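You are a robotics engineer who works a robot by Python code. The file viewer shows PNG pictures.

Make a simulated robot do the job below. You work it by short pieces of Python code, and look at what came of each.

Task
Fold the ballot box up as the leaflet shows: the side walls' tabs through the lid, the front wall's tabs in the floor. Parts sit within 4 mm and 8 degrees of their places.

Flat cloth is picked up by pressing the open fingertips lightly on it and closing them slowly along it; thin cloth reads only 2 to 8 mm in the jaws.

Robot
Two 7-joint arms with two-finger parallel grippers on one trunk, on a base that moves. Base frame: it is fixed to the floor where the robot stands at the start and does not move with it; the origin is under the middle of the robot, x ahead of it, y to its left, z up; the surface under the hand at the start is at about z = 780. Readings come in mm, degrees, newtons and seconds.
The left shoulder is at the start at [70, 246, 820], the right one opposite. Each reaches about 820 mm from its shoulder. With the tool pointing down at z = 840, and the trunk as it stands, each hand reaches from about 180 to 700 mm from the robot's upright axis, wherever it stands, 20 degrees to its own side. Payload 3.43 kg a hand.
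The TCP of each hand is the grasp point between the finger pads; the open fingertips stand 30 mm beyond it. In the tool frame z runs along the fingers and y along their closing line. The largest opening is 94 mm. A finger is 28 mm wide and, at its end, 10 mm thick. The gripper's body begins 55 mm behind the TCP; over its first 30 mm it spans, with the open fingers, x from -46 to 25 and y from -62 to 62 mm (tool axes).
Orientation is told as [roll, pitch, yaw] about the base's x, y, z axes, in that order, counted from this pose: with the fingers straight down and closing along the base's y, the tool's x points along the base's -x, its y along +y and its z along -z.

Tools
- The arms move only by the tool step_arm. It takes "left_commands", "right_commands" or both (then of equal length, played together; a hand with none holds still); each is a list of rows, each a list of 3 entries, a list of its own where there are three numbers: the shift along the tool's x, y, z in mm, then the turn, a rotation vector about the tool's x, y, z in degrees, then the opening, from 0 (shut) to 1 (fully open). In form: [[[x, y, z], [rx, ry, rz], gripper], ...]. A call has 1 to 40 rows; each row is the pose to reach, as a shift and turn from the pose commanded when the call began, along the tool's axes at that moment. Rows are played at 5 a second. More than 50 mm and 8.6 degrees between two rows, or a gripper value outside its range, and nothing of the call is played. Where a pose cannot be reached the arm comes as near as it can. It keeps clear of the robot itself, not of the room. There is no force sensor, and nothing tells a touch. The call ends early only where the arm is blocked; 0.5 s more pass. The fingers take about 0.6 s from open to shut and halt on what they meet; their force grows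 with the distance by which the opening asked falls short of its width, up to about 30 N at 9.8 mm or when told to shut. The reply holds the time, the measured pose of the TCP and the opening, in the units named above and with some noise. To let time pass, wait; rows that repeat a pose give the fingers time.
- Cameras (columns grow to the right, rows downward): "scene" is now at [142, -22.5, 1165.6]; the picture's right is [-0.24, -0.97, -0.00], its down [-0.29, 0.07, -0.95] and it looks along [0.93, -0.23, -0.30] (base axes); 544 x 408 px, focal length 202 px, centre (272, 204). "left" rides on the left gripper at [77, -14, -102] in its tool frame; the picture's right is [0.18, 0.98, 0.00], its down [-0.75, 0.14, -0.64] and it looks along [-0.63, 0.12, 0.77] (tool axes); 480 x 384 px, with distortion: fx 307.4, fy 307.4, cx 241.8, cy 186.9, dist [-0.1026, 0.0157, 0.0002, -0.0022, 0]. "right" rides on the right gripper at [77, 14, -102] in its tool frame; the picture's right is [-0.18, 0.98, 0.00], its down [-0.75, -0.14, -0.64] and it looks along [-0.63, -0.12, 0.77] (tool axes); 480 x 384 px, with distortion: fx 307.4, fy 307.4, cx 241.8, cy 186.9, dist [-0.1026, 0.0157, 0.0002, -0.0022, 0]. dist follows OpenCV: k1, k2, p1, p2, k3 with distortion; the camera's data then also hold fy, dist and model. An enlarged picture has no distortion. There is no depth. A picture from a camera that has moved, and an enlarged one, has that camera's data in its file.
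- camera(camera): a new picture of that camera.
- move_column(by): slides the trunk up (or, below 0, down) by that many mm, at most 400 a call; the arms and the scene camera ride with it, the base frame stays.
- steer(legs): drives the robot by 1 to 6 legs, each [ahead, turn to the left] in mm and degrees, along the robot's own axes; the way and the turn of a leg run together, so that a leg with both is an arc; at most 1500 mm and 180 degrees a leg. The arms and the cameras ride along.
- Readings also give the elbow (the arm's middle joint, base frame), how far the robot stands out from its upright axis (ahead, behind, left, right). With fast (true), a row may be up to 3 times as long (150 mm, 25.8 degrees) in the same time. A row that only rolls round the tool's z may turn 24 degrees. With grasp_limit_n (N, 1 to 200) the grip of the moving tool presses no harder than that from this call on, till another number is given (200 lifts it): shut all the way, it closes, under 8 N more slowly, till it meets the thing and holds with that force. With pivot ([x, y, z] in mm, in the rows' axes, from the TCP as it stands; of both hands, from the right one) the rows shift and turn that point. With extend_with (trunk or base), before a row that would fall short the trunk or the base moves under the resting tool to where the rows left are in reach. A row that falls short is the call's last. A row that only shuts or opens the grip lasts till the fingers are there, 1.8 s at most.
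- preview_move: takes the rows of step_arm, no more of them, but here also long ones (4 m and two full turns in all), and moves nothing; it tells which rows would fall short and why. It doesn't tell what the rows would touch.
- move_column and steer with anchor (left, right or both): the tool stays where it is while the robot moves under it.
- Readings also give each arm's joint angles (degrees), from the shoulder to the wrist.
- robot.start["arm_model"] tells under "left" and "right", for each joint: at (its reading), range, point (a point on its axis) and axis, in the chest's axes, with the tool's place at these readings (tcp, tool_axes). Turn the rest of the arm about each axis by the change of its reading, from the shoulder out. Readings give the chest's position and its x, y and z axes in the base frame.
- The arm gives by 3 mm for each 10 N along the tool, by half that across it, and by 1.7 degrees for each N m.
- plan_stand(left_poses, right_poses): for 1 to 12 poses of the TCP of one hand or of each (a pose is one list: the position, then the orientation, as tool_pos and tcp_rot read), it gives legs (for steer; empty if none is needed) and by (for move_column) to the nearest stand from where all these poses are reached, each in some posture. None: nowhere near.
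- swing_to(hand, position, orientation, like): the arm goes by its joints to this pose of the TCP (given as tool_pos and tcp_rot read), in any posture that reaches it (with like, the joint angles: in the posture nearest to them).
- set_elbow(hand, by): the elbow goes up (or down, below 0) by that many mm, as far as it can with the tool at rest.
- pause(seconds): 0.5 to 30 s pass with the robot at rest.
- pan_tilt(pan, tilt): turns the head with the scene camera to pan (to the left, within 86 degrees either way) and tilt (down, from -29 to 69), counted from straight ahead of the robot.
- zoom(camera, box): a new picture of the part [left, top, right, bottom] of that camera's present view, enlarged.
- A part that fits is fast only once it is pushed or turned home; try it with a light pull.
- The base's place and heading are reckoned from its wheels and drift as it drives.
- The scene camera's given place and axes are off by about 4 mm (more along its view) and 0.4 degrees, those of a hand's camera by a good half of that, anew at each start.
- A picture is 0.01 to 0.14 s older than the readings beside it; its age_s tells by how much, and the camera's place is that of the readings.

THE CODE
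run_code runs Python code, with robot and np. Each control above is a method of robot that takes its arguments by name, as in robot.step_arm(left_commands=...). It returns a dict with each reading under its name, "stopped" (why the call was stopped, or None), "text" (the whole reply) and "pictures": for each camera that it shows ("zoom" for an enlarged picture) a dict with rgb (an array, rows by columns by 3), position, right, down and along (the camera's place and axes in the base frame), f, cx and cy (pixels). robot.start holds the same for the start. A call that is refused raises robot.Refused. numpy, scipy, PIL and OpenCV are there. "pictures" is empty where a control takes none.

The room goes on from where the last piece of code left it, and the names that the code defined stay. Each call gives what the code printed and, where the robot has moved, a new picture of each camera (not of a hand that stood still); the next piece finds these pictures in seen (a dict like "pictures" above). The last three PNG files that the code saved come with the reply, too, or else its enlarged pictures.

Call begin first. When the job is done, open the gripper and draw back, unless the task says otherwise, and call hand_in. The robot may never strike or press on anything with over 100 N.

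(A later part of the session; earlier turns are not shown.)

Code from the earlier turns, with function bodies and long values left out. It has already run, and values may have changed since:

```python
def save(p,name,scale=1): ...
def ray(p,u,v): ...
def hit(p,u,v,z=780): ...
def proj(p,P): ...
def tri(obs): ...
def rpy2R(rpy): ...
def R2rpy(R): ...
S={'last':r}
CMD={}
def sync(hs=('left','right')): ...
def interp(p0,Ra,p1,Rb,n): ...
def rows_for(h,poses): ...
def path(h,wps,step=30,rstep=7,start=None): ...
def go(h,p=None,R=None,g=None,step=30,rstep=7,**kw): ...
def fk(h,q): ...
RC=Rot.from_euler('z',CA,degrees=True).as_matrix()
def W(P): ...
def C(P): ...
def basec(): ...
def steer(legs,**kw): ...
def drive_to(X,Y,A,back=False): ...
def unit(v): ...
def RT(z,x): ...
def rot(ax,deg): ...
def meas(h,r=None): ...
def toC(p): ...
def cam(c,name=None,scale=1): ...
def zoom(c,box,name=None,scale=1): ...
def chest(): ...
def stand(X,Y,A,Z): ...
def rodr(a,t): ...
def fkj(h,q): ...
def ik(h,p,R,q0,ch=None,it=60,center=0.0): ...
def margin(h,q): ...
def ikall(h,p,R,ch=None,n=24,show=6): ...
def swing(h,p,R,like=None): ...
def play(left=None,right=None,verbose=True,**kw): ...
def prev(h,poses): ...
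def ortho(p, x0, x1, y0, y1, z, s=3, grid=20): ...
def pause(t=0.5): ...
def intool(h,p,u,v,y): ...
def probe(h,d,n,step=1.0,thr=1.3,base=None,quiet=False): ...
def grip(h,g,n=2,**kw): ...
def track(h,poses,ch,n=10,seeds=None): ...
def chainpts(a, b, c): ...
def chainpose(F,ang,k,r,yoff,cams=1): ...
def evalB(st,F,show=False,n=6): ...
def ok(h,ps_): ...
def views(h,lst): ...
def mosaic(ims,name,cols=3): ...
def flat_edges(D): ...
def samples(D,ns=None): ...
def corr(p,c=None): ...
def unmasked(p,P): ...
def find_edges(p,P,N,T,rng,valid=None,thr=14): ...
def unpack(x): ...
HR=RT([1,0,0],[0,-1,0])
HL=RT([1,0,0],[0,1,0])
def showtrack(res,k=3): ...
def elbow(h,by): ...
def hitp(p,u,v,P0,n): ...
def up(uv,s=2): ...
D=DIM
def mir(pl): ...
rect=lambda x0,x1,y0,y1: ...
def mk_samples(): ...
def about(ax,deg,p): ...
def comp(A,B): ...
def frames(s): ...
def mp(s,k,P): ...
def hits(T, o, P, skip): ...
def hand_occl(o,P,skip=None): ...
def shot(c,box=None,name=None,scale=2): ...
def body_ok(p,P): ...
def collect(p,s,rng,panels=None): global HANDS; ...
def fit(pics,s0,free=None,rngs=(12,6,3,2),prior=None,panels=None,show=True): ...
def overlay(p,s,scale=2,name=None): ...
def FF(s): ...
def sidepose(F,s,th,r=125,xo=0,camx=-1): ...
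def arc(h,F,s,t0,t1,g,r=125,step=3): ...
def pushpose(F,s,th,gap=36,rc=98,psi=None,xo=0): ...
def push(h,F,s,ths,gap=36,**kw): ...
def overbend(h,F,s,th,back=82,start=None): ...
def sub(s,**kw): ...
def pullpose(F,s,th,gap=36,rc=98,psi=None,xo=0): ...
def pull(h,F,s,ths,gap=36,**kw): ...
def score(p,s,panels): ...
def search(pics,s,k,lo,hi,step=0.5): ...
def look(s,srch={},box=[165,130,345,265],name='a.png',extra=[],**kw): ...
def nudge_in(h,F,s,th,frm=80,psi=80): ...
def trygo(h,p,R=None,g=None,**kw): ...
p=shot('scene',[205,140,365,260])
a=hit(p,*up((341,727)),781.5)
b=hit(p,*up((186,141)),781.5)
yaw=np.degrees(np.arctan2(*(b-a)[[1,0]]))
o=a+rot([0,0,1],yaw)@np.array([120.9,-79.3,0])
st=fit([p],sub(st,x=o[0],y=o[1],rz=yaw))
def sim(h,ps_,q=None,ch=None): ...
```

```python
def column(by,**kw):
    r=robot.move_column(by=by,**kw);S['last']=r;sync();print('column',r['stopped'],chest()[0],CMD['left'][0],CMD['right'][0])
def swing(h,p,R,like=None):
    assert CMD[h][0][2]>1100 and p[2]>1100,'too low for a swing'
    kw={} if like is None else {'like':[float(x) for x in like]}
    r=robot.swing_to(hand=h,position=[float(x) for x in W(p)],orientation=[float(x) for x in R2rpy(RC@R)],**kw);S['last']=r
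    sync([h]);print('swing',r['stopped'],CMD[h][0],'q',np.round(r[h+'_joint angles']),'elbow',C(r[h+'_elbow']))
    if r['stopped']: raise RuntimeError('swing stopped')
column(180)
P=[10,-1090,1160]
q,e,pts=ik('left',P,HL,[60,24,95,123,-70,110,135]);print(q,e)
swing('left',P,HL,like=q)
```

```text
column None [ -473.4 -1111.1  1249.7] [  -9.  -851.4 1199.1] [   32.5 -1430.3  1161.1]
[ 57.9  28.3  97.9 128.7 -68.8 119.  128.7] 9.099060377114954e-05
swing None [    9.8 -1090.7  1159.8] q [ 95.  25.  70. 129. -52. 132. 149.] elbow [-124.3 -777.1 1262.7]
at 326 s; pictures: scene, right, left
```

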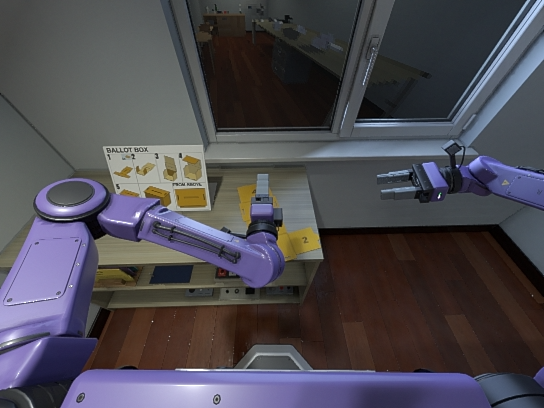

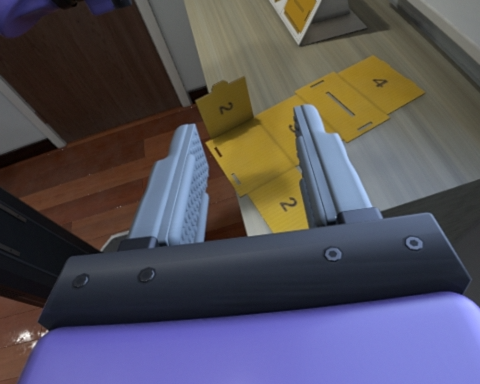

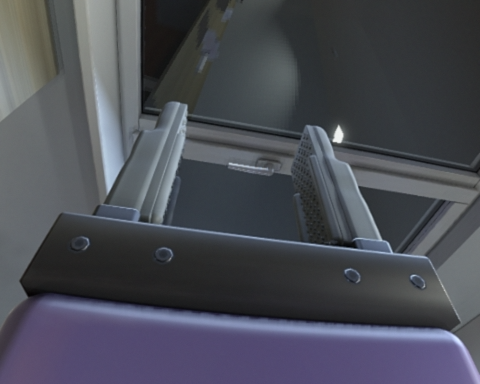

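```python
elbow('left',-170)
trygo('left',[-85,-1100,1080],HL,0.5,step=20)
column(-180)
trygo('left',[-85,-1095,781],HL,0.5,step=15)
pause();pl=shot('left',None,'a.png')
print(mp(st,'floor',[[-120.9,0,0],[-120.9,43,0],[-120.9,79,0]]))
```

```text
elbow [-179. -761. 1098.] [ 54.  28. 101. 129. -70. 117. 128.]
left at [  -85.  -1098.5  1080.5] err [0.  1.5 0.5] roterr [-0.   0.2  0. ] grip 46.7 q [ 40.  26.  88. 131. -98. 128. 124.] elb [-222. -771. 1045.]
column None [ -473.7 -1112.5  1073.5] [  -85.8 -1097.4   901. ] [   32.6 -1431.4   980.1]
left at [  -83.5 -1095.    781. ] err [ 1.5 -0.   0. ] roterr [ 0.3 -0.1  0.1] grip 46.7 q [  38.   26.   77.  114. -100.  124.  145.] elb [-234. -769.  852.]
[[  -15.2 -1135.9   780.8]
 [  -26.9 -1094.5   780.7]
 [  -36.7 -1059.9   780.6]]
at 336 s; pictures: scene, right, left, a.png
```

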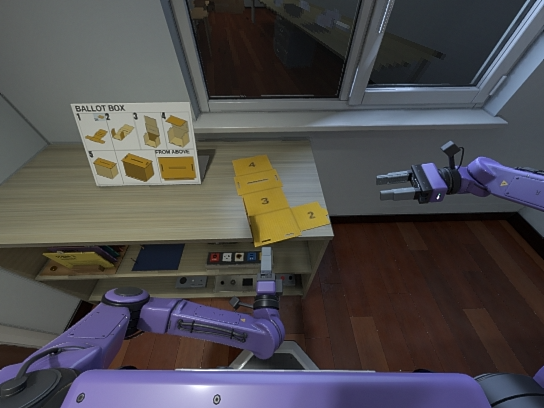

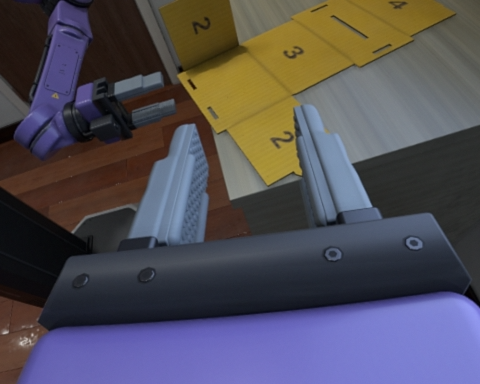

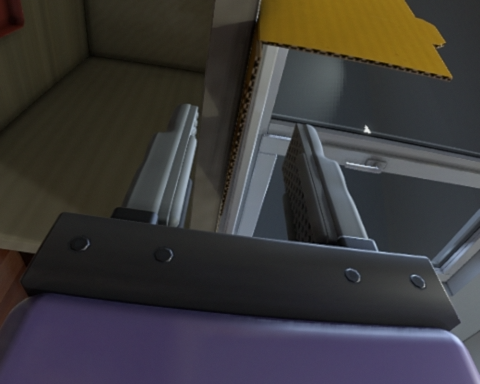

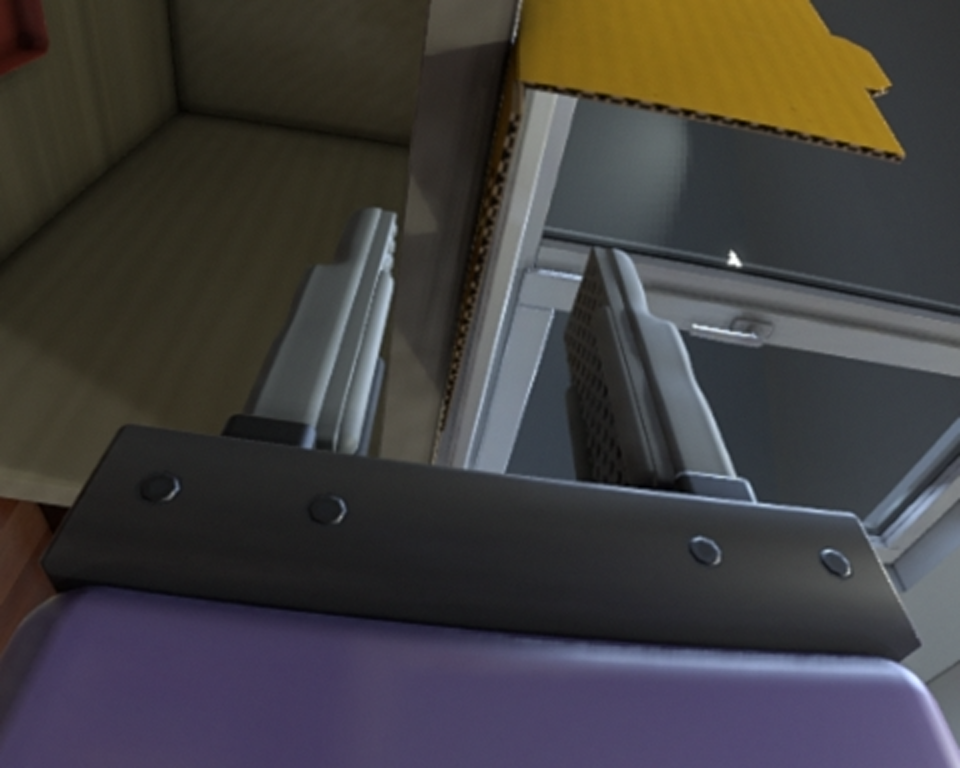

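```python
trygo('left',[-39,-1095,781],step=8)
grip('left',0.15);grip('left',0,n=3)
def carry(h,s,o_new,R_new):
    o,R=FF(s);tp,Rt=CMD[h];dR=R_new@R.T
    return np.array(o_new)+dR@(tp-o),dR@Rt
trygo('left',CMD['left'][0]+[-20,0,0],step=6)
s_=sub(st,x=st[0]-20,rx=0,ry=0)
P,R=carry('left',s_,[62,-1105,st[2]],np.eye(3));print(P)
trygo('left',P,R,step=5,rstep=2)
grip('left',0.3,n=3)
trygo('left',CMD['left'][0]-[45,0,0],step=12)
trygo('left',[-100,-1105,781],HL,step=12,rstep=4)
pause();st=look(sub(st,x=62,y=-1105,rz=0),{'L':(80,100)},box=[185,145,345,265])
```

```text
left at [  -37.3 -1095.8   780.1] err [ 1.7 -0.8 -0.9] roterr [ 0.3 -0.1 -0. ] grip 46.7 q [ 44.  25.  77. 110. -90. 118. 152.] elb [-212. -771.  872.]
left at [  -37.1 -1095.9   780. ] err [ 1.9 -0.9 -1. ] roterr [ 0.3 -0.1  0.1] grip 14.4 q [ 44.  25.  77. 110. -90. 118. 152.] elb [-214. -775.  869.]
left at [  -36.6 -1094.5   782. ] err [2.4 0.5 1. ] roterr [ 0.1 -0.2  0.1] grip 2.5 q [ 44.  25.  77. 110. -90. 119. 152.] elb [-214. -775.  869.]
left at [  -56.7 -1094.2   780.2] err [ 2.3  0.8 -0.8] roterr [ 0.1 -0.7  0.1] grip 2.5 q [ 42.  26.  78. 112. -94. 121. 149.] elb [-219. -770.  862.]
[  -70.7 -1059.2   781. ]
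left at [  -69.3 -1058.9   780.9] err [ 1.4  0.3 -0.1] roterr [ 0.  -0.3  0.2] grip 2.5 q [ 52.  40.  66. 122. -88. 102. 168.] elb [-221. -702.  915.]
left at [  -70.  -1058.2   780.5] err [ 0.6  1.  -0.5] roterr [ 0.5 -0.4  0.2] grip 28.4 q [ 52.  40.  65. 122. -88. 102. 168.] elb [-216. -704.  915.]
left at [ -114.3 -1059.3   780.4] err [ 1.4 -0.1 -0.6] roterr [ 0.5 -0.4  0.1] grip 28.4 q [ 47.  41.  64. 126. -97. 108. 161.] elb [-232. -701.  901.]
left at [  -98.3 -1105.    779.4] err [ 1.7  0.  -1.6] roterr [ 0.4 -0.5 -0.2] grip 28.4 q [  35.   24.   78.  113. -103.  124.  143.] elb [-246. -779.  842.]
{'x': 62.3, 'y': -1104.77, 'z': 780.74, 'rx': -0.05, 'ry': -0.26, 'rz': 0.19, 'L': 88.05, 'R': 0.33, 'back': -0.23, 'lid': 0.01, 'front': -0.48} 
   [('s', 'floor', 44, 0.1), ('s', 'L', 47, 0.2), ('s', 'R', 53, 0.1), ('s', 'back', 40, 0.1), ('s', 'lid', 66, 0.1), ('s', 'front', 63, 0.1)]
at 348 s; pictures: scene, left, a.png
```

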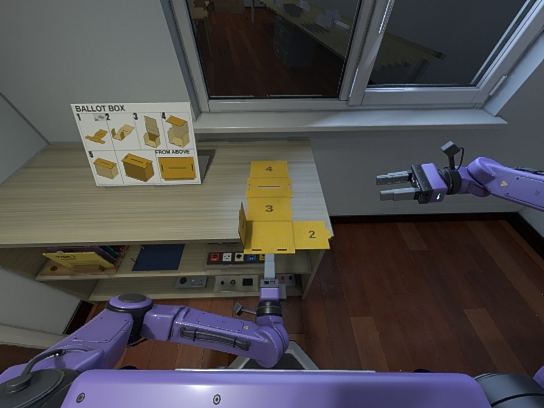

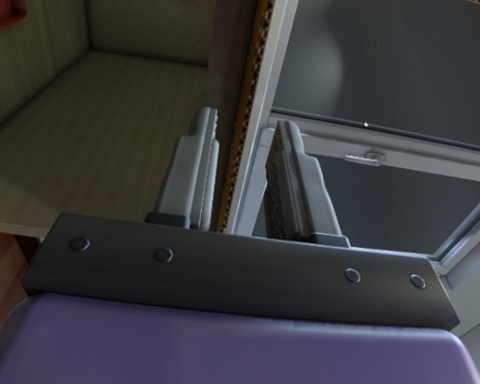

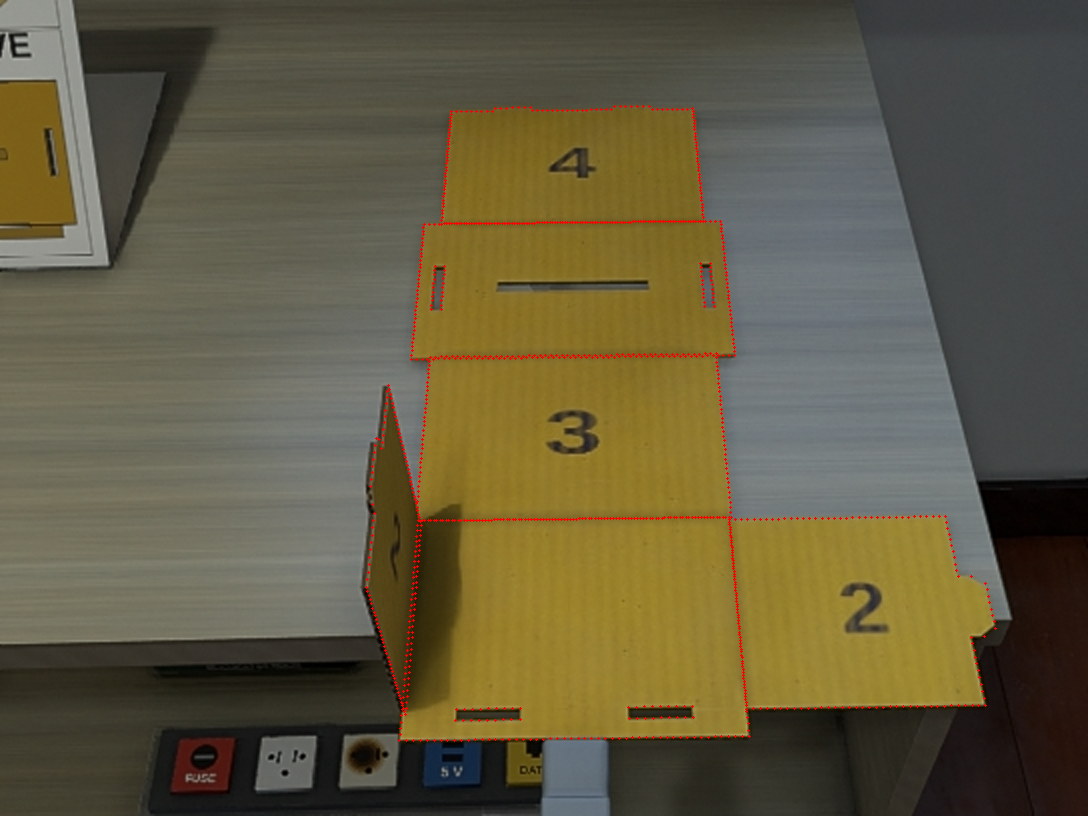

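```python
trygo('left',[-40,-1105,781.5],step=10)
grip('left',0.15);grip('left',0,n=3)
trygo('left',[-40,-1105,865],step=10)
trygo('left',[-30,-1165,865],step=10)
pause();SBX=[205,130,385,265]
st=look(sub(st,x=71,y=-1165,z=863,ry=0.8,back=-2),{'L':(80,100)},box=SBX)
F=FF(st)
P,R=sidepose(F,-1,0,185)
trygo('right',P+[0,0,80],R,0.35)
elbow('right',-120)
trygo('right',P,R,0.35,step=15)
prev('right',[(*sidepose(F,-1,0,125),0.35)]+[(*sidepose(F,-1,t,125),0.15) for t in range(0,61,5)]+[(*pushpose(F,-1,t),0.38) for t in range(60,136,5)])
```

```text
left at [  -38.5 -1104.9   780.9] err [ 1.5  0.1 -0.6] roterr [ 0.4 -0.5 -0.2] grip 28.4 q [ 42.  24.  79. 109. -91. 117. 151.] elb [-217. -777.  865.]
left at [  -38.4 -1105.2   780.8] err [ 1.6 -0.2 -0.7] roterr [-0.1 -0.4 -0.2] grip 14.2 q [ 42.  24.  79. 109. -91. 117. 151.] elb [-216. -780.  862.]
left at [  -38.4 -1105.3   781.2] err [ 1.6 -0.3 -0.3] roterr [-0.  -0.6 -0.3] grip 6.9 q [ 42.  24.  79. 109. -91. 117. 151.] elb [-217. -778.  863.]
left at [  -39.  -1105.4   863.9] err [ 1.  -0.4 -1.1] roterr [-0.  -0.3 -0.2] grip 6.9 q [ 45.  26.  86. 121. -88. 120. 138.] elb [-206. -768.  875.]
left at [  -29.4 -1166.7   863.6] err [ 0.6 -1.7 -1.4] roterr [ 0.1 -0.3 -0.2] grip 6.9 q [ 45.  14.  87. 111. -87. 121. 136.] elb [-194. -832.  866.]
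{'x': 70.7, 'y': -1165.46, 'z': 862.0, 'rx': 0.08, 'ry': 0.23, 'rz': 0.21, 'L': 88.02, 'R': 0.44, 'back': -2.06, 'lid': 0.33, 'front': -0.56} 
   [('s', 'floor', 33, 0.2), ('s', 'L', 11, 0.1), ('s', 'R', 53, 0.1), ('s', 'back', 37, 0.2), ('s', 'lid', 66, 0.1), ('s', 'front', 63, 0.1)]
right at [   18.3 -1428.7   942.5] err [1.1 1.3 0.6] roterr [0.  0.2 0.1] grip 32.8 q [ 113.   66.   36.   81.   51. -103.    3.] elb [ -276. -1616.  1102.]
elbow [ -315. -1620.   987.] [  39.   68.  136.   81.   16. -102.   26.]
right at [   15.4 -1429.1   862.7] err [-1.8  0.9  0.8] roterr [0.  0.3 0.1] grip 32.8 q [  42.   64.  123.   72.   19. -105.   16.] elb [ -301. -1609.   973.]
every row is in reach
at 364 s; pictures: scene, right, left, a.png
```

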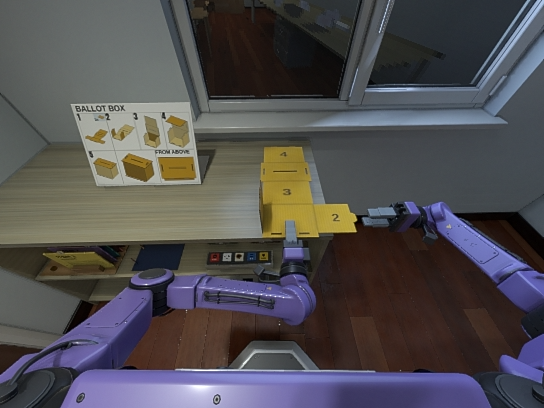

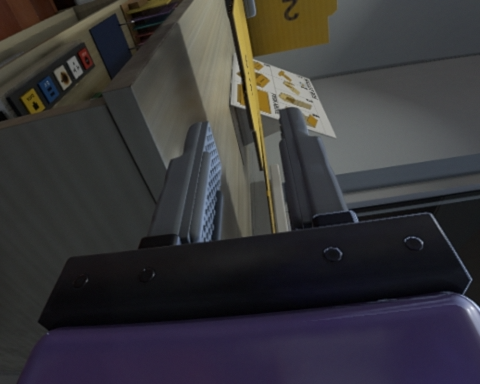

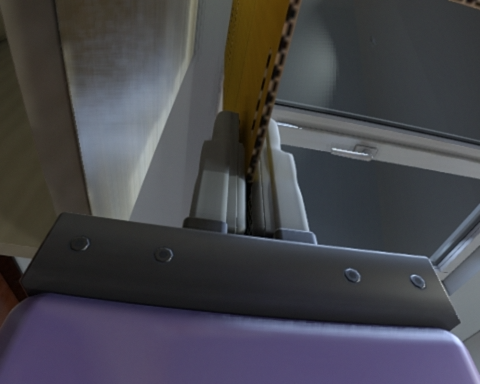

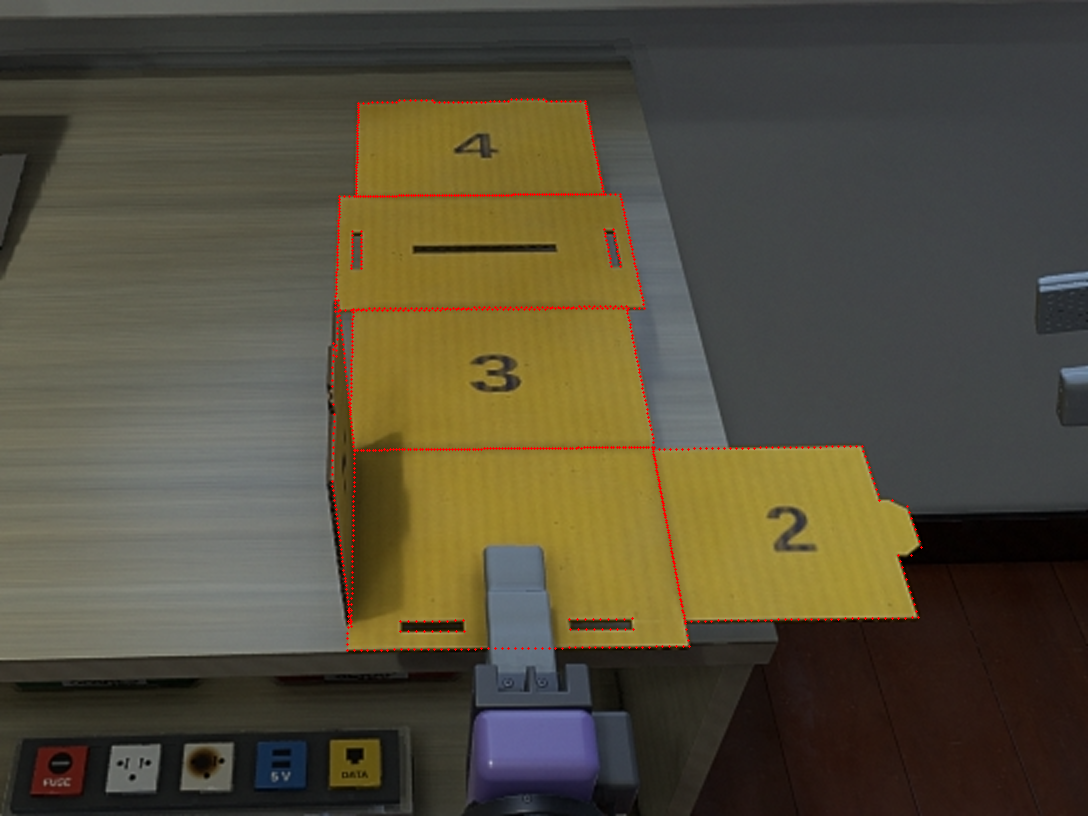

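```python
trygo('right',*sidepose(F,-1,0,125),0.35,step=15)
grip('right',0.15)
arc('right',F,-1,0,60,0.15)
grip('right',36/94);go('right',*pushpose(F,-1,60),36/94,step=5)
push('right',F,-1,list(np.arange(63,124,3))+[125,127,129,130,131,131,131,131]);pause(1.5)
BX2=[235,160,355,250]
a=look(st,{'R':(122,138)},box=BX2,name='b.png')
push('right',F,-1,np.arange(128,81,-3));pause()
st=look(st,{'R':(80,102)},box=BX2)
```

```text
right at [   15.8 -1370.1   865.3] err [-1.2 -0.2  3.4] roterr [0.  0.2 0.1] grip 32.8 q [ 42.  63. 120.  81.  13. -92.  11.] elb [ -298. -1606.   970.]
right at [   16.8 -1370.4   863.8] err [-0.1 -0.4  1.9] roterr [0.  0.3 0.1] grip 14.3 q [ 42.  63. 120.  81.  13. -92.  11.] elb [ -298. -1606.   970.]
right at [   17.5 -1305.7   970.9] err [0.4 1.9 0.6] roterr [ 0.   0.2 -0.2] grip 14.4 q [  80.   60.  111.  104.  -38. -100.   75.] elb [ -239. -1599.  1054.]
right at [   17.6 -1305.8   970.6] err [0.5 1.8 0.3] roterr [ 0.   0.2 -0.2] grip 36.2 q [  80.   60.  111.  104.  -38. -100.   75.] elb [ -239. -1599.  1054.]
right at [   15.5 -1292.4   979.4] err [-1.7  2.5 -1.7] roterr [-0.2  0.2 -0. ] grip 36.2 q [  82.   58.  111.  104.  -38. -101.   77.] elb [ -236. -1593.  1062.]
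right at [   13.8 -1162.5   966.6] err [-2.8  0.4  0.1] roterr [-0.3 -0.  -0.2] grip 36.2 q [ 101.   24.   91.   92.  -40. -119.  108.] elb [ -136. -1452.  1123.]
{'x': 71.48, 'y': -1165.28, 'z': 858.5, 'rx': 0.68, 'ry': 1.29, 'rz': 0.39, 'L': 88.02, 'R': 132.84, 'back': -0.69, 'lid': -4.16, 'front': -0.56} 
   [('s', 'floor', 33, 0.2), ('s', 'R', 24, 0.2), ('s', 'back', 16, 0.1), ('s', 'lid', 20, 0.0)]
right at [   15.3 -1249.3   994. ] err [-1.7  2.4  0.5] roterr [-0.3 -0.1  0.1] grip 36.2 q [  91.   48.  105.  103.  -40. -108.   90.] elb [ -194. -1558.  1087.]
{'x': 70.21, 'y': -1165.48, 'z': 861.18, 'rx': 0.63, 'ry': 0.93, 'rz': 0.22, 'L': 88.02, 'R': 97.03, 'back': -1.12, 'lid': -0.36, 'front': 2.5} 
   [('s', 'floor', 33, 0.3), ('s', 'R', 26, 0.1), ('s', 'back', 20, 0.1), ('s', 'lid', 64, 0.1), ('s', 'front', 4, 0.2)]
at 385 s; pictures: scene, right, b.png, a.png
```

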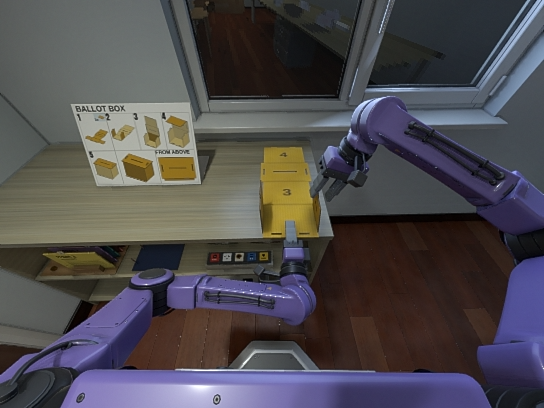

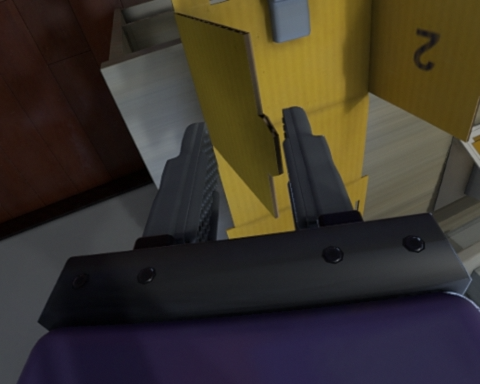

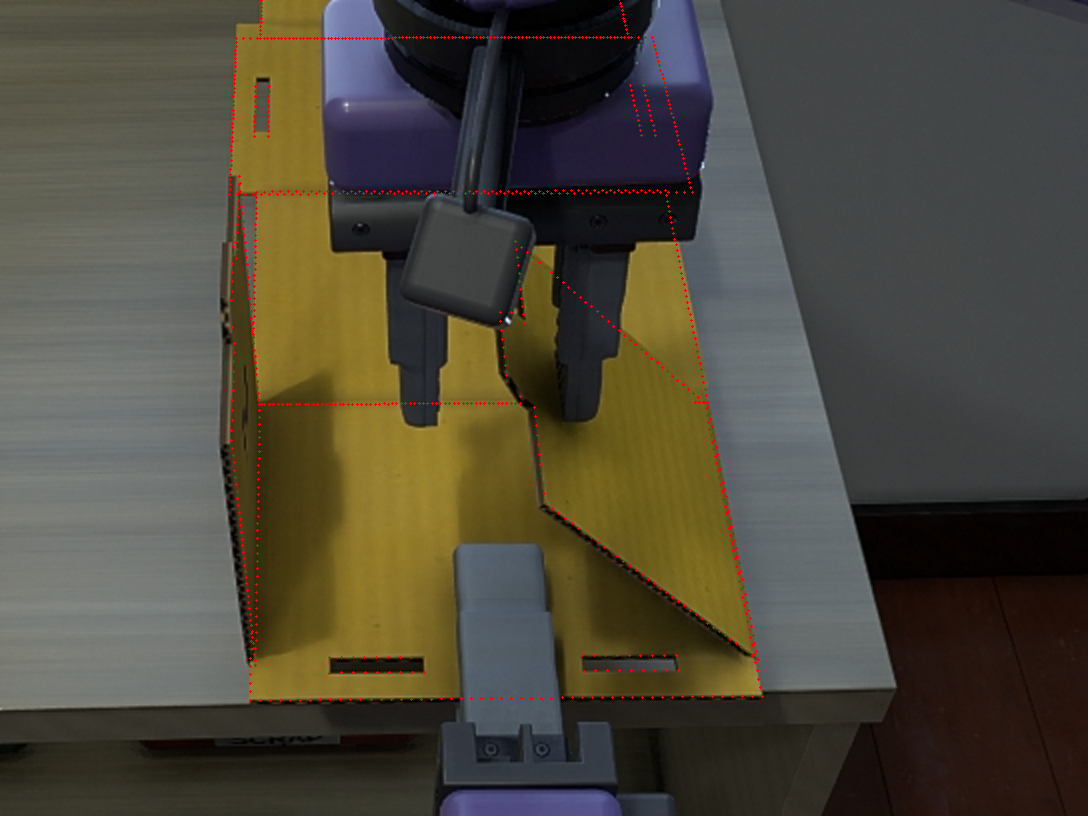

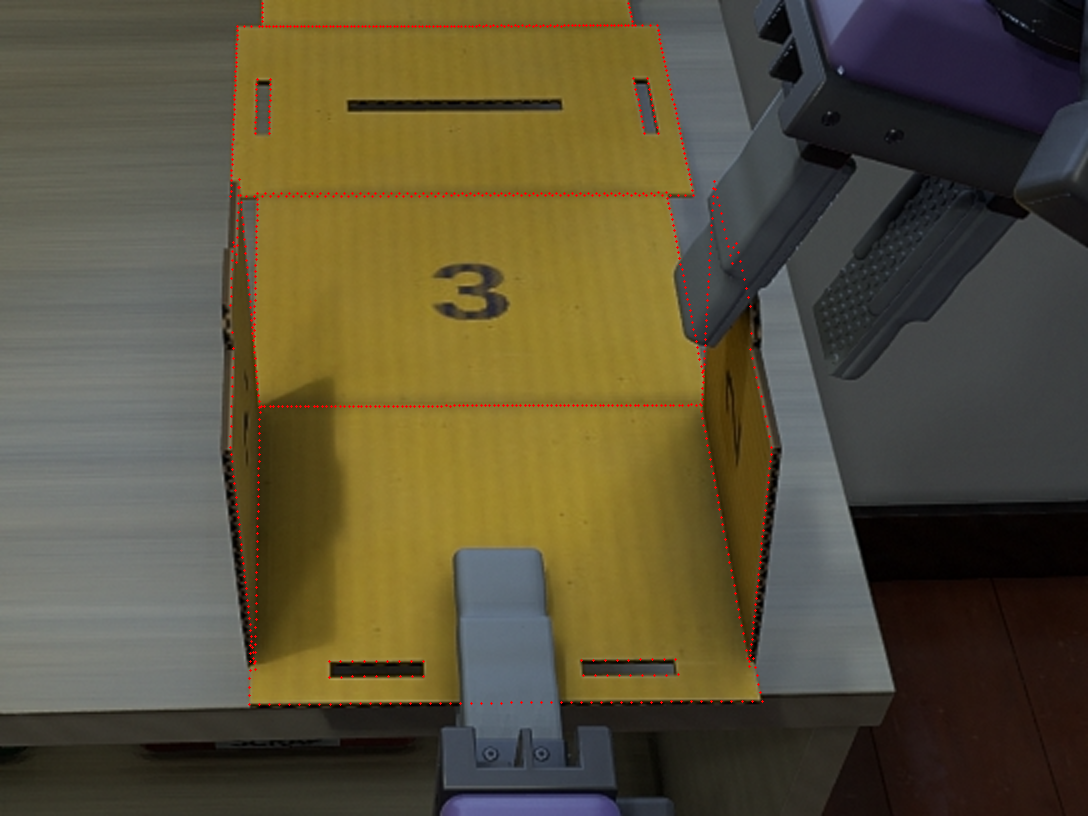

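```python
go('right',*pullpose(F,-1,101,psi=80),step=5,rstep=3)
pull('right',F,-1,[99,97,95,93,92,91,90.5,90,90],psi=80);pull('right',F,-1,[93,96,99],psi=80);pause()
st=look(sub(st,rx=0.1,ry=0.3,back=-2,lid=0,front=0),{'R':(84,100)},box=BX2,prior=[5,5,5,.1,.3,3,20,20,20,20,1])
trygo('right',CMD['right'][0]+[0,0,50],step=15)
def chainpts(a,b,c):
    u=lambda t:np.array([np.cos(np.radians(t)),0,np.sin(np.radians(t))])
    p1=D['x1']*u(a);p2=p1+(D['x2']-D['x1'])*u(a+b);p3=p2+(D['x3']-D['x2'])*u(a+b+c)
    return [np.zeros(3),p1,p2,p3],[u(a),u(a+b),u(a+b+c)]
ch=chest()
for o_,yaw in (([70,-1165,862],0),([20,-1165,862],0),([30,-1165,862],-15),([30,-1200,862],-25),([20,-1200,862],-35)):
    F_=(np.array(o_,float),rot([0,0,1],yaw));print(o_,yaw)
    showtrack(track('left',[(F_[0]+F_[1]@[-100,0,2],F_[1]@HL)],ch,seeds=[S['last']['left_joint angles']]),1)
    for cams in (1,-1):
        showtrack(track('right',[chainpose(F_,(t,0,0),1,30,-100,cams) for t in (0,20,40,60,80,95)],ch,12),1)
        showtrack(track('right',[chainpose(F_,(70,0,t),2,40,-80,cams) for t in (0,25,50,75,105,135)],ch,12),1)
```

```text
right at [   16.1 -1246.7   984.6] err [-0.9  1.2  0.2] roterr [ 0.1  0.2 -0. ] grip 36.2 q [  95.   43.  100.  101.  -40. -115.   97.] elb [ -181. -1542.  1097.]
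{'x': 70.43, 'y': -1165.46, 'z': 861.13, 'rx': 0.74, 'ry': 0.8, 'rz': 0.2, 'L': 88.02, 'R': 88.87, 'back': -1.24, 'lid': -0.43, 'front': 0.02} 
   [('s', 'floor', 33, 0.2), ('s', 'R', 28, 0.1), ('s', 'back', 21, 0.2), ('s', 'lid', 39, 0.1), ('s', 'front', 3, 0.3)]
right at [   15.3 -1250.4  1034.4] err [-1.7  0.8 -0.7] roterr [ 0.   0.2 -0. ] grip 36.2 q [ 102.   42.  100.   98.  -31. -121.  100.] elb [ -183. -1537.  1121.]
[70, -1165, 862] 0
 m 33 [ 32.  13.  98. 111. -90. 108. 135.] [ 32.  13.  98. 111. -90. 108. 135.] elb [-243. -832.  827.] [-243. -832.  827.]
 m 47 [114.  32.  48.  59.  62. -90. 125.] [107.  46.  61.  78.  43. -76. -18.] elb [ -167. -1497.  1157.] [ -197. -1554.  1120.]
 m 11 [ 126.    7.   -2.   59. -135.  118.   47.] [ 126.   30.   25.   78. -153.   91.  -82.] elb [ -158. -1399.  1212.] [ -187. -1498.  1198.]
[20, -1165, 862] 0
 m 28 [  24.   13.   97.  116. -100.  110.  130.] [  24.   13.   97.  116. -100.  110.  130.] elb [-279. -834.  806.] [-279. -834.  806.]
 m 8 [ 63.  25. 113.  34. 128. 101. -46.] [  41.   60.  139.  104.  135.   69. -104.] elb [ -161. -1462.   955.] [ -290. -1604.   963.]
 m 50 [120.  43.  51.  78.  53. -79. 119.] [105.  57.  69.  93.  32. -67. -18.] elb [ -203. -1543.  1165.] [ -234. -1591.  1104.]
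 m 33 [  78.   25.   64.   35.   55. -101.    5.] [100.  67.  67. 104.  28. -66. -94.] elb [ -144. -1462.  1000.] [ -275. -1618.  1083.]
 m 7 [ 137.   12.    2.   78. -139.  111.   43.] [ 132.   41.   28.   93. -157.   80.  -79.] elb [ -192. -1422.  1254.] [ -222. -1542.  1201.]
[30, -1165, 862] -15
 m 18 [ 32.  29.  94. 126. -82.  92. 145.] [ 32.  29.  94. 126. -82.  92. 145.] elb [-256. -755.  843.] [-256. -755.  843.]
 m 15 [101.  29.  22.  67.  92. -89. 157.] [148.  40.   4. 120.  88. -71.  46.] elb [ -151. -1495.  1093.] [ -268. -1547.  1242.]
 m 34 [119.  59.  59.  96.  35. -52. 114.] [ 93.  69.  84. 109.  16. -42. -20.] elb [ -253. -1596.  1140.] [ -281. -1622.  1073.]
 m 24 [ 84.  45.  61.  67.  50. -72. -16.] [  98.   77.   70.  120.   23.  -41. -105.] elb [ -190. -1549.  1032.] [ -321. -1638.  1072.]
 m 17 [ 148.   16.   -0.   96. -125.   92.   44.] [ 143.   46.   19.  109. -138.   62.  -84.] elb [ -236. -1445.  1288.] [ -264. -1562.  1221.]
[30, -1200, 862] -25
 m 18 [ 26.  31. 101. 126. -72.  71. 150.] [ 26.  31. 101. 126. -72.  71. 150.] elb [-277. -746.  835.] [-277. -746.  835.]
 m 15 [ 98.  52.  41.  80.  66. -68. 149.] [131.  87.  36. 129.  25. -31.  66.] elb [ -218. -1580.  1074.] [ -371. -1649.  1074.]
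 m 25 [120.  72.  61. 106.  22. -40. 116.] [ 94.  80.  83. 118.  13. -32. -24.] elb [ -305. -1628.  1115.] [ -332. -1641.  1071.]
 m 15 [ 81.  59.  67.  80.  45. -61. -24.] [  90.   88.   78.  129.   20.  -30. -109.] elb [ -244. -1597.  1032.] [ -373. -1649.  1063.]
 m 8 [ 156.   16.   -9.  106. -118.   91.   39.] [ 157.   44.    3.  118. -126.   61.  -94.] elb [ -268. -1445.  1310.] [ -301. -1561.  1250.]
[20, -1200, 862] -35
 m 14 [ 12.  36. 117. 130. -61.  45. 151.] [ 12.  36. 117. 130. -61.  45. 151.] elb [-331. -720.  828.] [-331. -720.  828.]
 m 3 [ 89.  69.  57.  97.  55. -49. 137.] [104.  94.  62. 141.  36. -13.  44.] elb [ -288. -1624.  1050.] [ -404. -1651.  1057.]
 m 13 [121.  82.  64. 120.   5. -22. 122.] [ 96.  87.  80. 131.  13. -15. -33.] elb [ -350. -1644.  1092.] [ -368. -1648.  1069.]
 m 3 [ 72.  72.  77.  97.  44. -45. -38.] [  80.   94.   85.  141.   42.  -14. -142.] elb [ -302. -1628.  1027.] [ -402. -1651.  1065.]
 m 0 [ 164.    9.  -15.  120. -106.   90.   34.] [ 164.   26.   -8.  131. -104.   73. -112.] elb [ -302. -1414.  1335.] [ -312. -1491.  1311.]
at 391 s; pictures: scene, right, a.png
```

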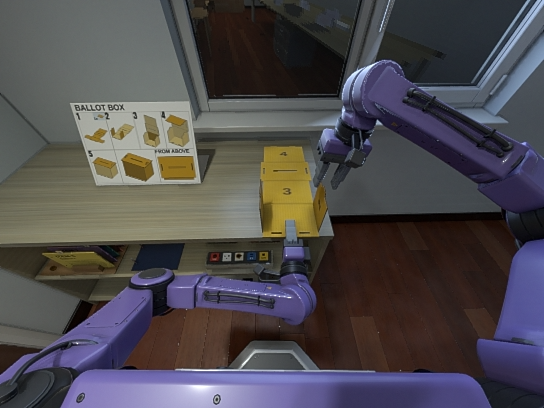

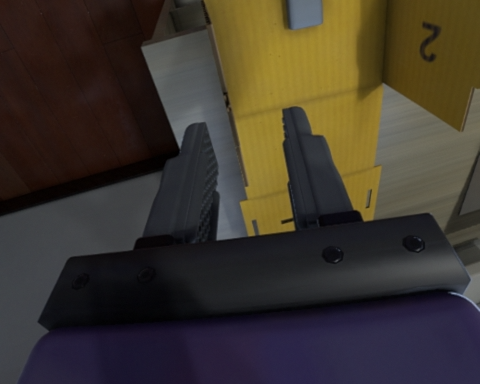

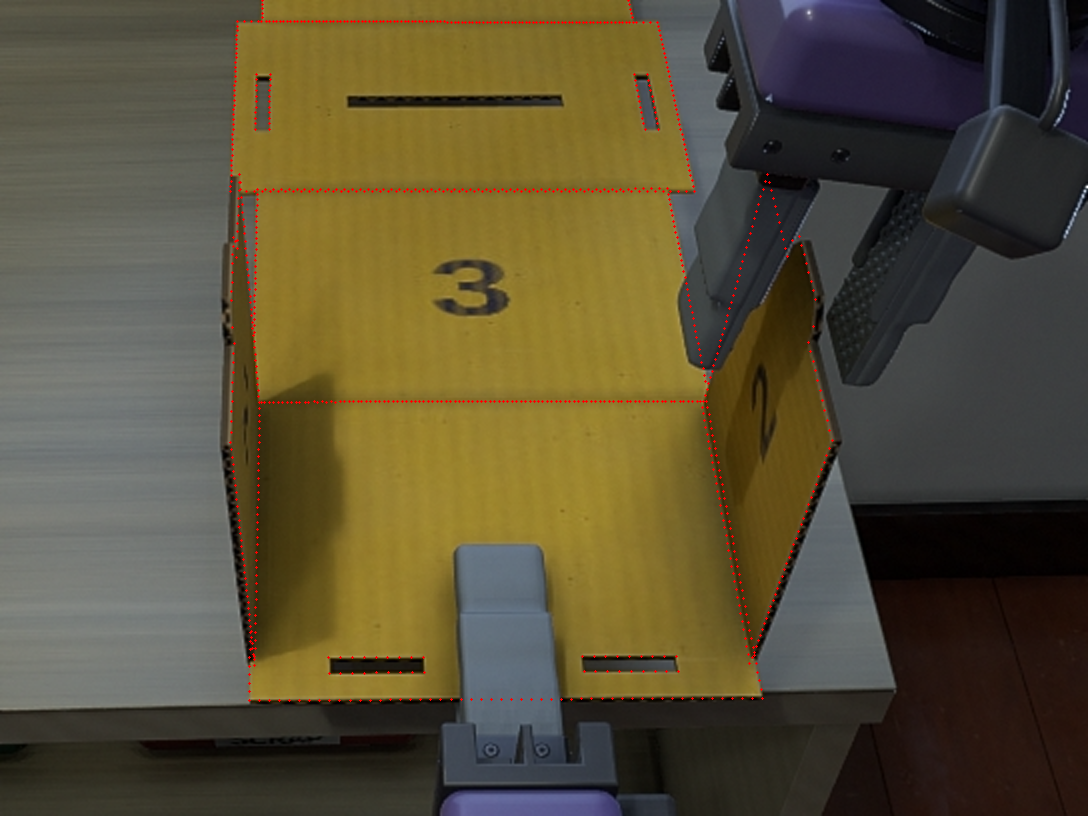

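```python
trygo('right',[30,-1400,1000],RT([0,0.95,-0.3],[-1,0,0]),0.35)
trygo('left',[-95,-1150,865],step=10)
pause();SBX=[200,135,380,270]
st=look(sub(st,x=5.5,y=-1150.5,rx=0.1,ry=0.3,z=862,back=-2),{'L':(84,94),'R':(84,94)},box=SBX)
F=FF(st)
P,R=chainpose(F,(st[8],st[9],0),1,30,-150,-1);print(P)
ps_=path('right',[(P+[0,-30,60],R,0.35),(P,R,0.35)],step=20)
print(sim('right',ps_),ok('right',ps_))
fold=[(*chainpose(F,(t,0,0),1,30,-100,-1),0.15) for t in np.arange(-2,95,4)]
print(sim('right',ps_+fold),ok('right',ps_+fold))
```

```text
right at [   29.6 -1397.4  1000. ] err [-0.4  2.6  0. ] roterr [-0.3 -0.3 -0.3] grip 33.2 q [ 66.  72. 118.  89.   2. -94.  37.] elb [ -302. -1630.  1036.]
left at [  -95.6 -1150.3   863.8] err [-0.6 -0.3 -1.2] roterr [ 0.4 -0.2 -0.2] grip 6.9 q [  37.   16.   85.  119. -102.  129.  125.] elb [-228. -822.  840.]
{'x': 5.82, 'y': -1150.18, 'z': 862.01, 'rx': 0.63, 'ry': 0.65, 'rz': 0.21, 'L': 87.98, 'R': 88.75, 'back': -2.16, 'lid': -0.1, 'front': -0.13} 
   [('s', 'floor', 44, 0.3), ('s', 'L', 43, 0.2), ('s', 'R', 50, 0.3), ('s', 'back', 38, 0.1), ('s', 'lid', 66, 0.1), ('s', 'front', 63, 0.1)]
[  148.  -1299.6   853.4]
('m30 e0.000 jump8', array([  60.,   29.,  116.,   36.,   11., -105.,   21.]), array([ -173., -1482.,   948.])) (True, 'every row is in reach')
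('m3 e0.001 jump10', array([ 36.,  58., 144., 107., -11., -68., -62.]), array([ -294., -1599.,   947.])) (True, 'every row is in reach')
at 396 s; pictures: scene, right, left, a.png
```

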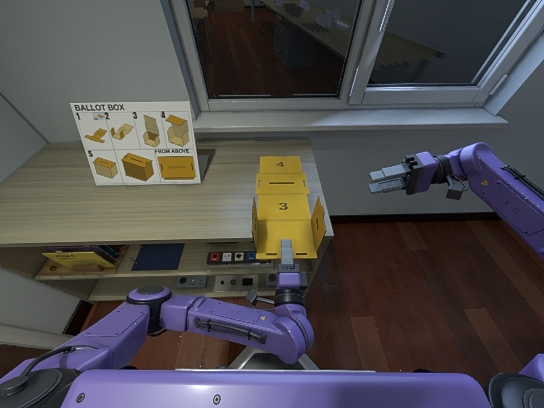

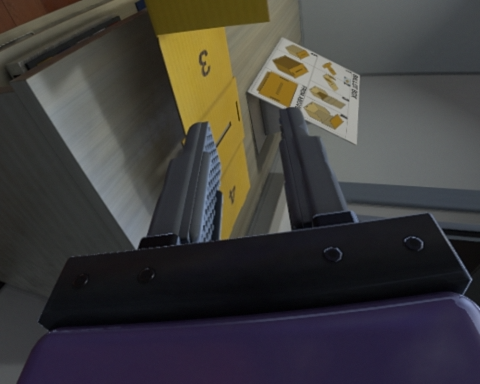

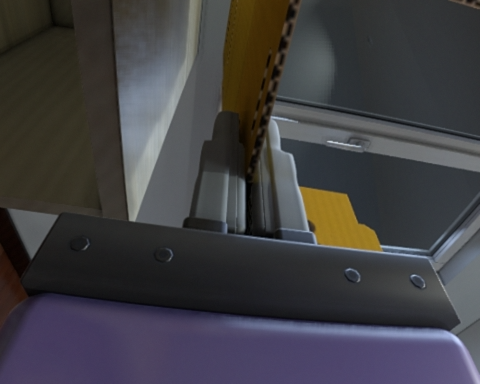

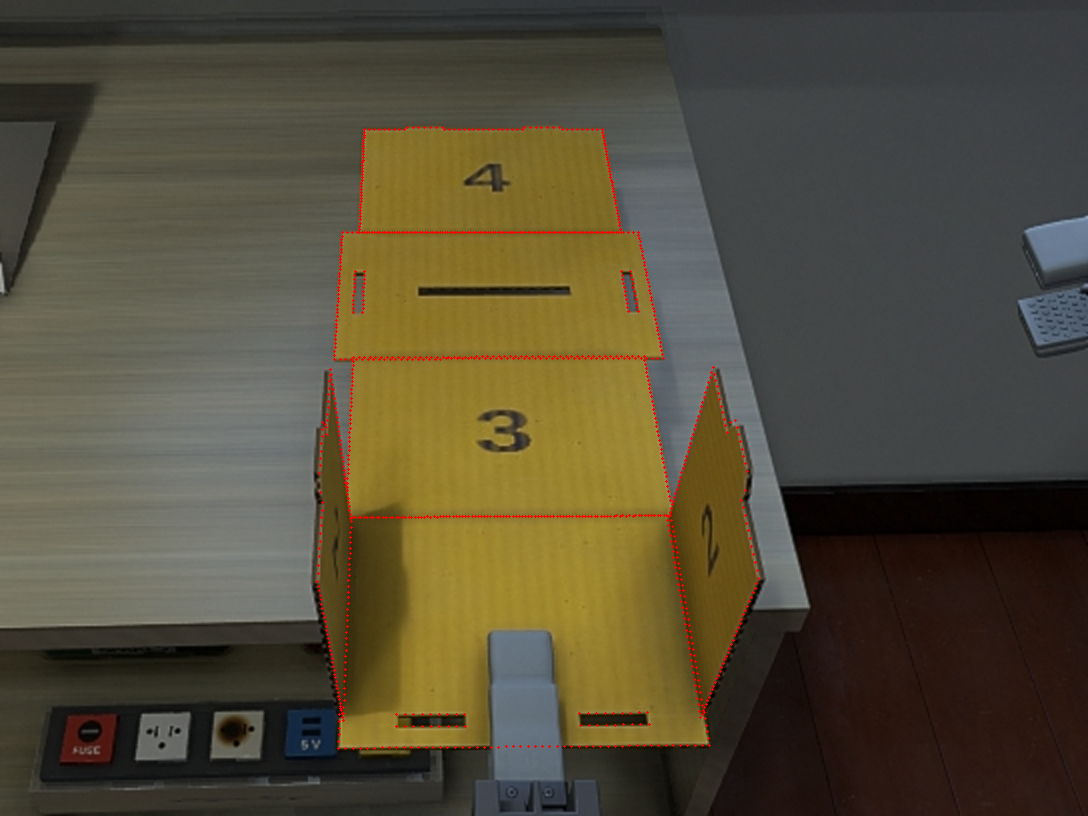

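```python
trygo('left',[-95,-1150,880],step=8)
st=sub(st,z=st[2]+15);F=FF(st)
P,R=chainpose(F,(st[8],st[9],0),1,30,-150,-1)
elbow('right',40)
play(right=path('right',[(P+[0,-30,60],R,0.35),(P,R,0.35)],step=20))
pause();pr=shot('right',None,'b.png');st=look(st,box=SBX,name='a.png')
```

```text
left at [  -94.8 -1151.9   878.5] err [ 0.2 -1.9 -1.5] roterr [ 0.5 -0.2 -0.2] grip 6.9 q [  38.   15.   86.  121. -102.  129.  122.] elb [-224. -824.  841.]
elbow [ -300. -1630.  1063.] [ 84.  74.  96.  89.   7. -91.  31.]
right at [  146.2 -1297.6   869.1] err [-1.8  2.   0.7] roterr [-0.5 -0.2 -0.1] grip 33.2 q [  69.   34.   92.   42.   29. -100.   14.] elb [ -169. -1498.   981.]
{'x': 6.64, 'y': -1150.88, 'z': 877.37, 'rx': 0.61, 'ry': 0.6, 'rz': 0.21, 'L': 87.98, 'R': 88.8, 'back': -2.31, 'lid': 0.12, 'front': -0.34} 
   [('s', 'floor', 43, 0.2), ('s', 'L', 45, 0.2), ('s', 'R', 50, 0.2), ('s', 'back', 38, 0.1), ('s', 'lid', 66, 0.1), ('s', 'front', 63, 0.1)]
at 401 s; pictures: scene, right, left, b.png, a.png
```

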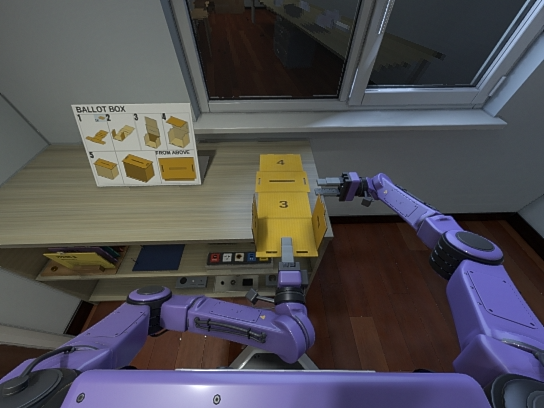

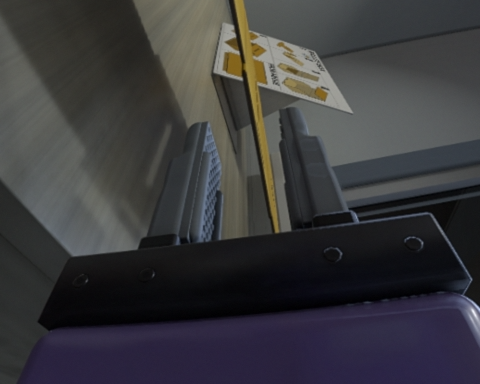

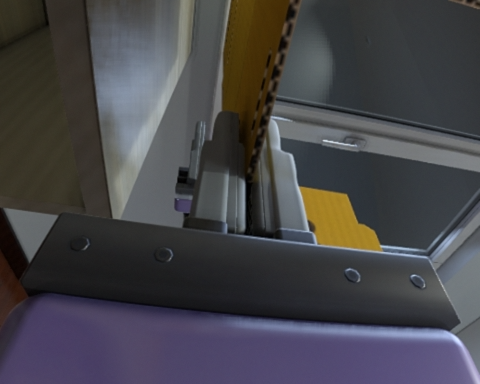

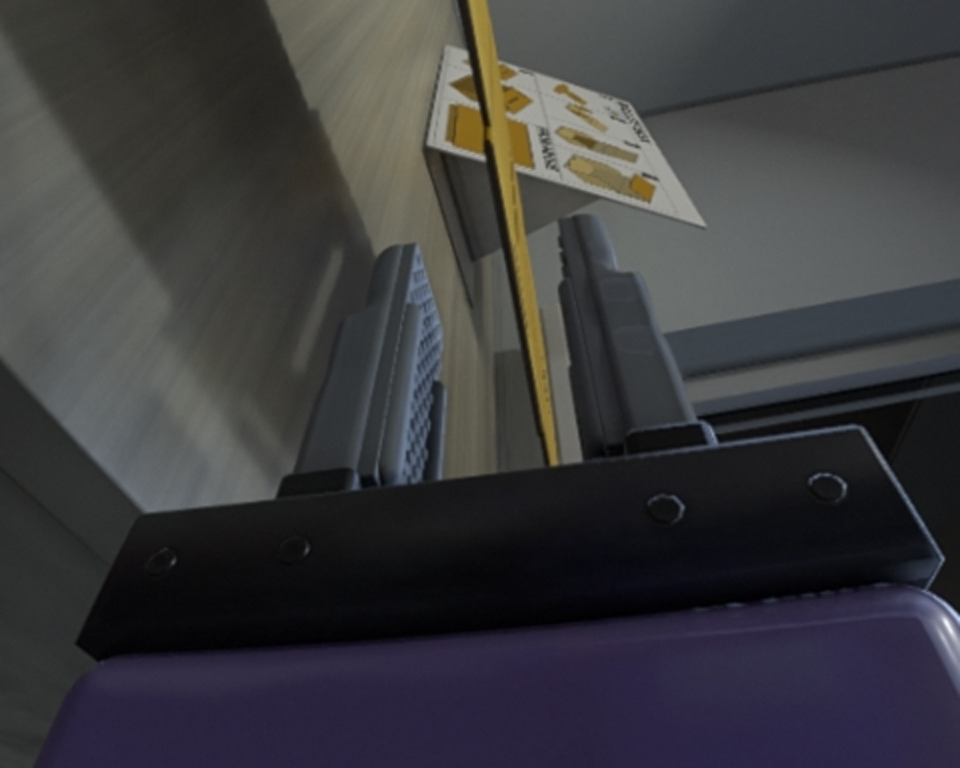

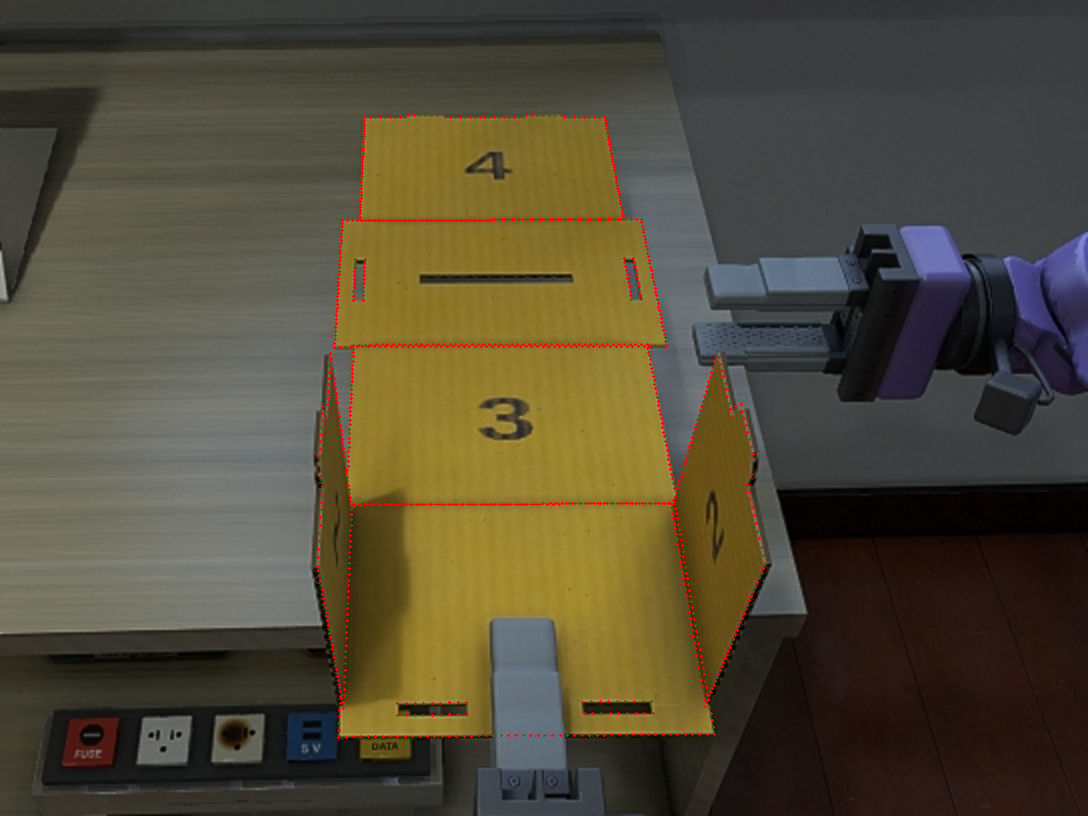

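```python
F=FF(st)
def bpose(t,y=-100): return chainpose(F,(t,0,0),1,30,y,-1)
trygo('right',*bpose(-2.2),0.35,step=12)
grip('right',0.15)
play(right=[(*bpose(t),0.15) for t in np.linspace(-2,45,17)[1:]]);pause()
st=look(st,{'back':(35,50),'lid':(-8,12),'front':(-10,8)},box=[190,105,390,255+15],name='b.png')
play(right=[(*bpose(t),0.15) for t in np.linspace(45,87,17)[1:]]);pause()
SB3=[165,60,445,270]
st=look(st,{'back':(75,92),'lid':(-8,15),'front':(-10,8)},box=SB3,name='a.png')
```

```text
right at [  145.4 -1248.1   870.4] err [-3.3  2.2  1. ] roterr [-0.5  0.  -0. ] grip 33.2 q [ 69.  32.  92.  47.  24. -90.  10.] elb [ -163. -1492.   979.]
right at [  147.1 -1248.2   870.4] err [-1.6  2.1  1. ] roterr [-0.   0.1 -0.1] grip 14.2 q [ 69.  32.  93.  47.  25. -91.  10.] elb [ -162. -1489.   978.]
right at [  106.9 -1250.9   975.1] err [-1.4  0.7 -0.5] roterr [-0.3  0.1 -0.2] grip 14.4 q [ 73.  48. 100.  76.  14. -76. -30.] elb [ -206. -1558.  1013.]
{'x': 6.26, 'y': -1151.2, 'z': 881.81, 'rx': 0.14, 'ry': -1.59, 'rz': 0.2, 'L': 88.21, 'R': 88.54, 'back': 37.43, 'lid': 4.99, 'front': -1.53} 
   [('s', 'floor', 43, 0.2), ('s', 'L', 42, 0.3), ('s', 'R', 49, 0.2), ('s', 'back', 36, 0.1), ('s', 'lid', 56, 0.1), ('s', 'front', 35, 0.1)]
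right at [   15.1 -1249.7  1018.9] err [-0.8  2.6  1. ] roterr [-0.4 -0.1 -0.2] grip 14.3 q [ 65.  65. 110. 104.   7. -64. -69.] elb [ -274. -1611.  1021.]
{'x': 6.64, 'y': -1151.06, 'z': 879.71, 'rx': 0.33, 'ry': -0.62, 'rz': 0.12, 'L': 88.11, 'R': 88.37, 'back': 81.4, 'lid': 6.41, 'front': -1.94} 
   [('s', 'floor', 43, 0.2), ('s', 'L', 29, 0.3), ('s', 'R', 40, 0.1), ('s', 'back', 20, 0.5), ('s', 'lid', 48, 0.1), ('s', 'front', 63, 0.1)]
at 412 s; pictures: scene, right, b.png, a.png
```

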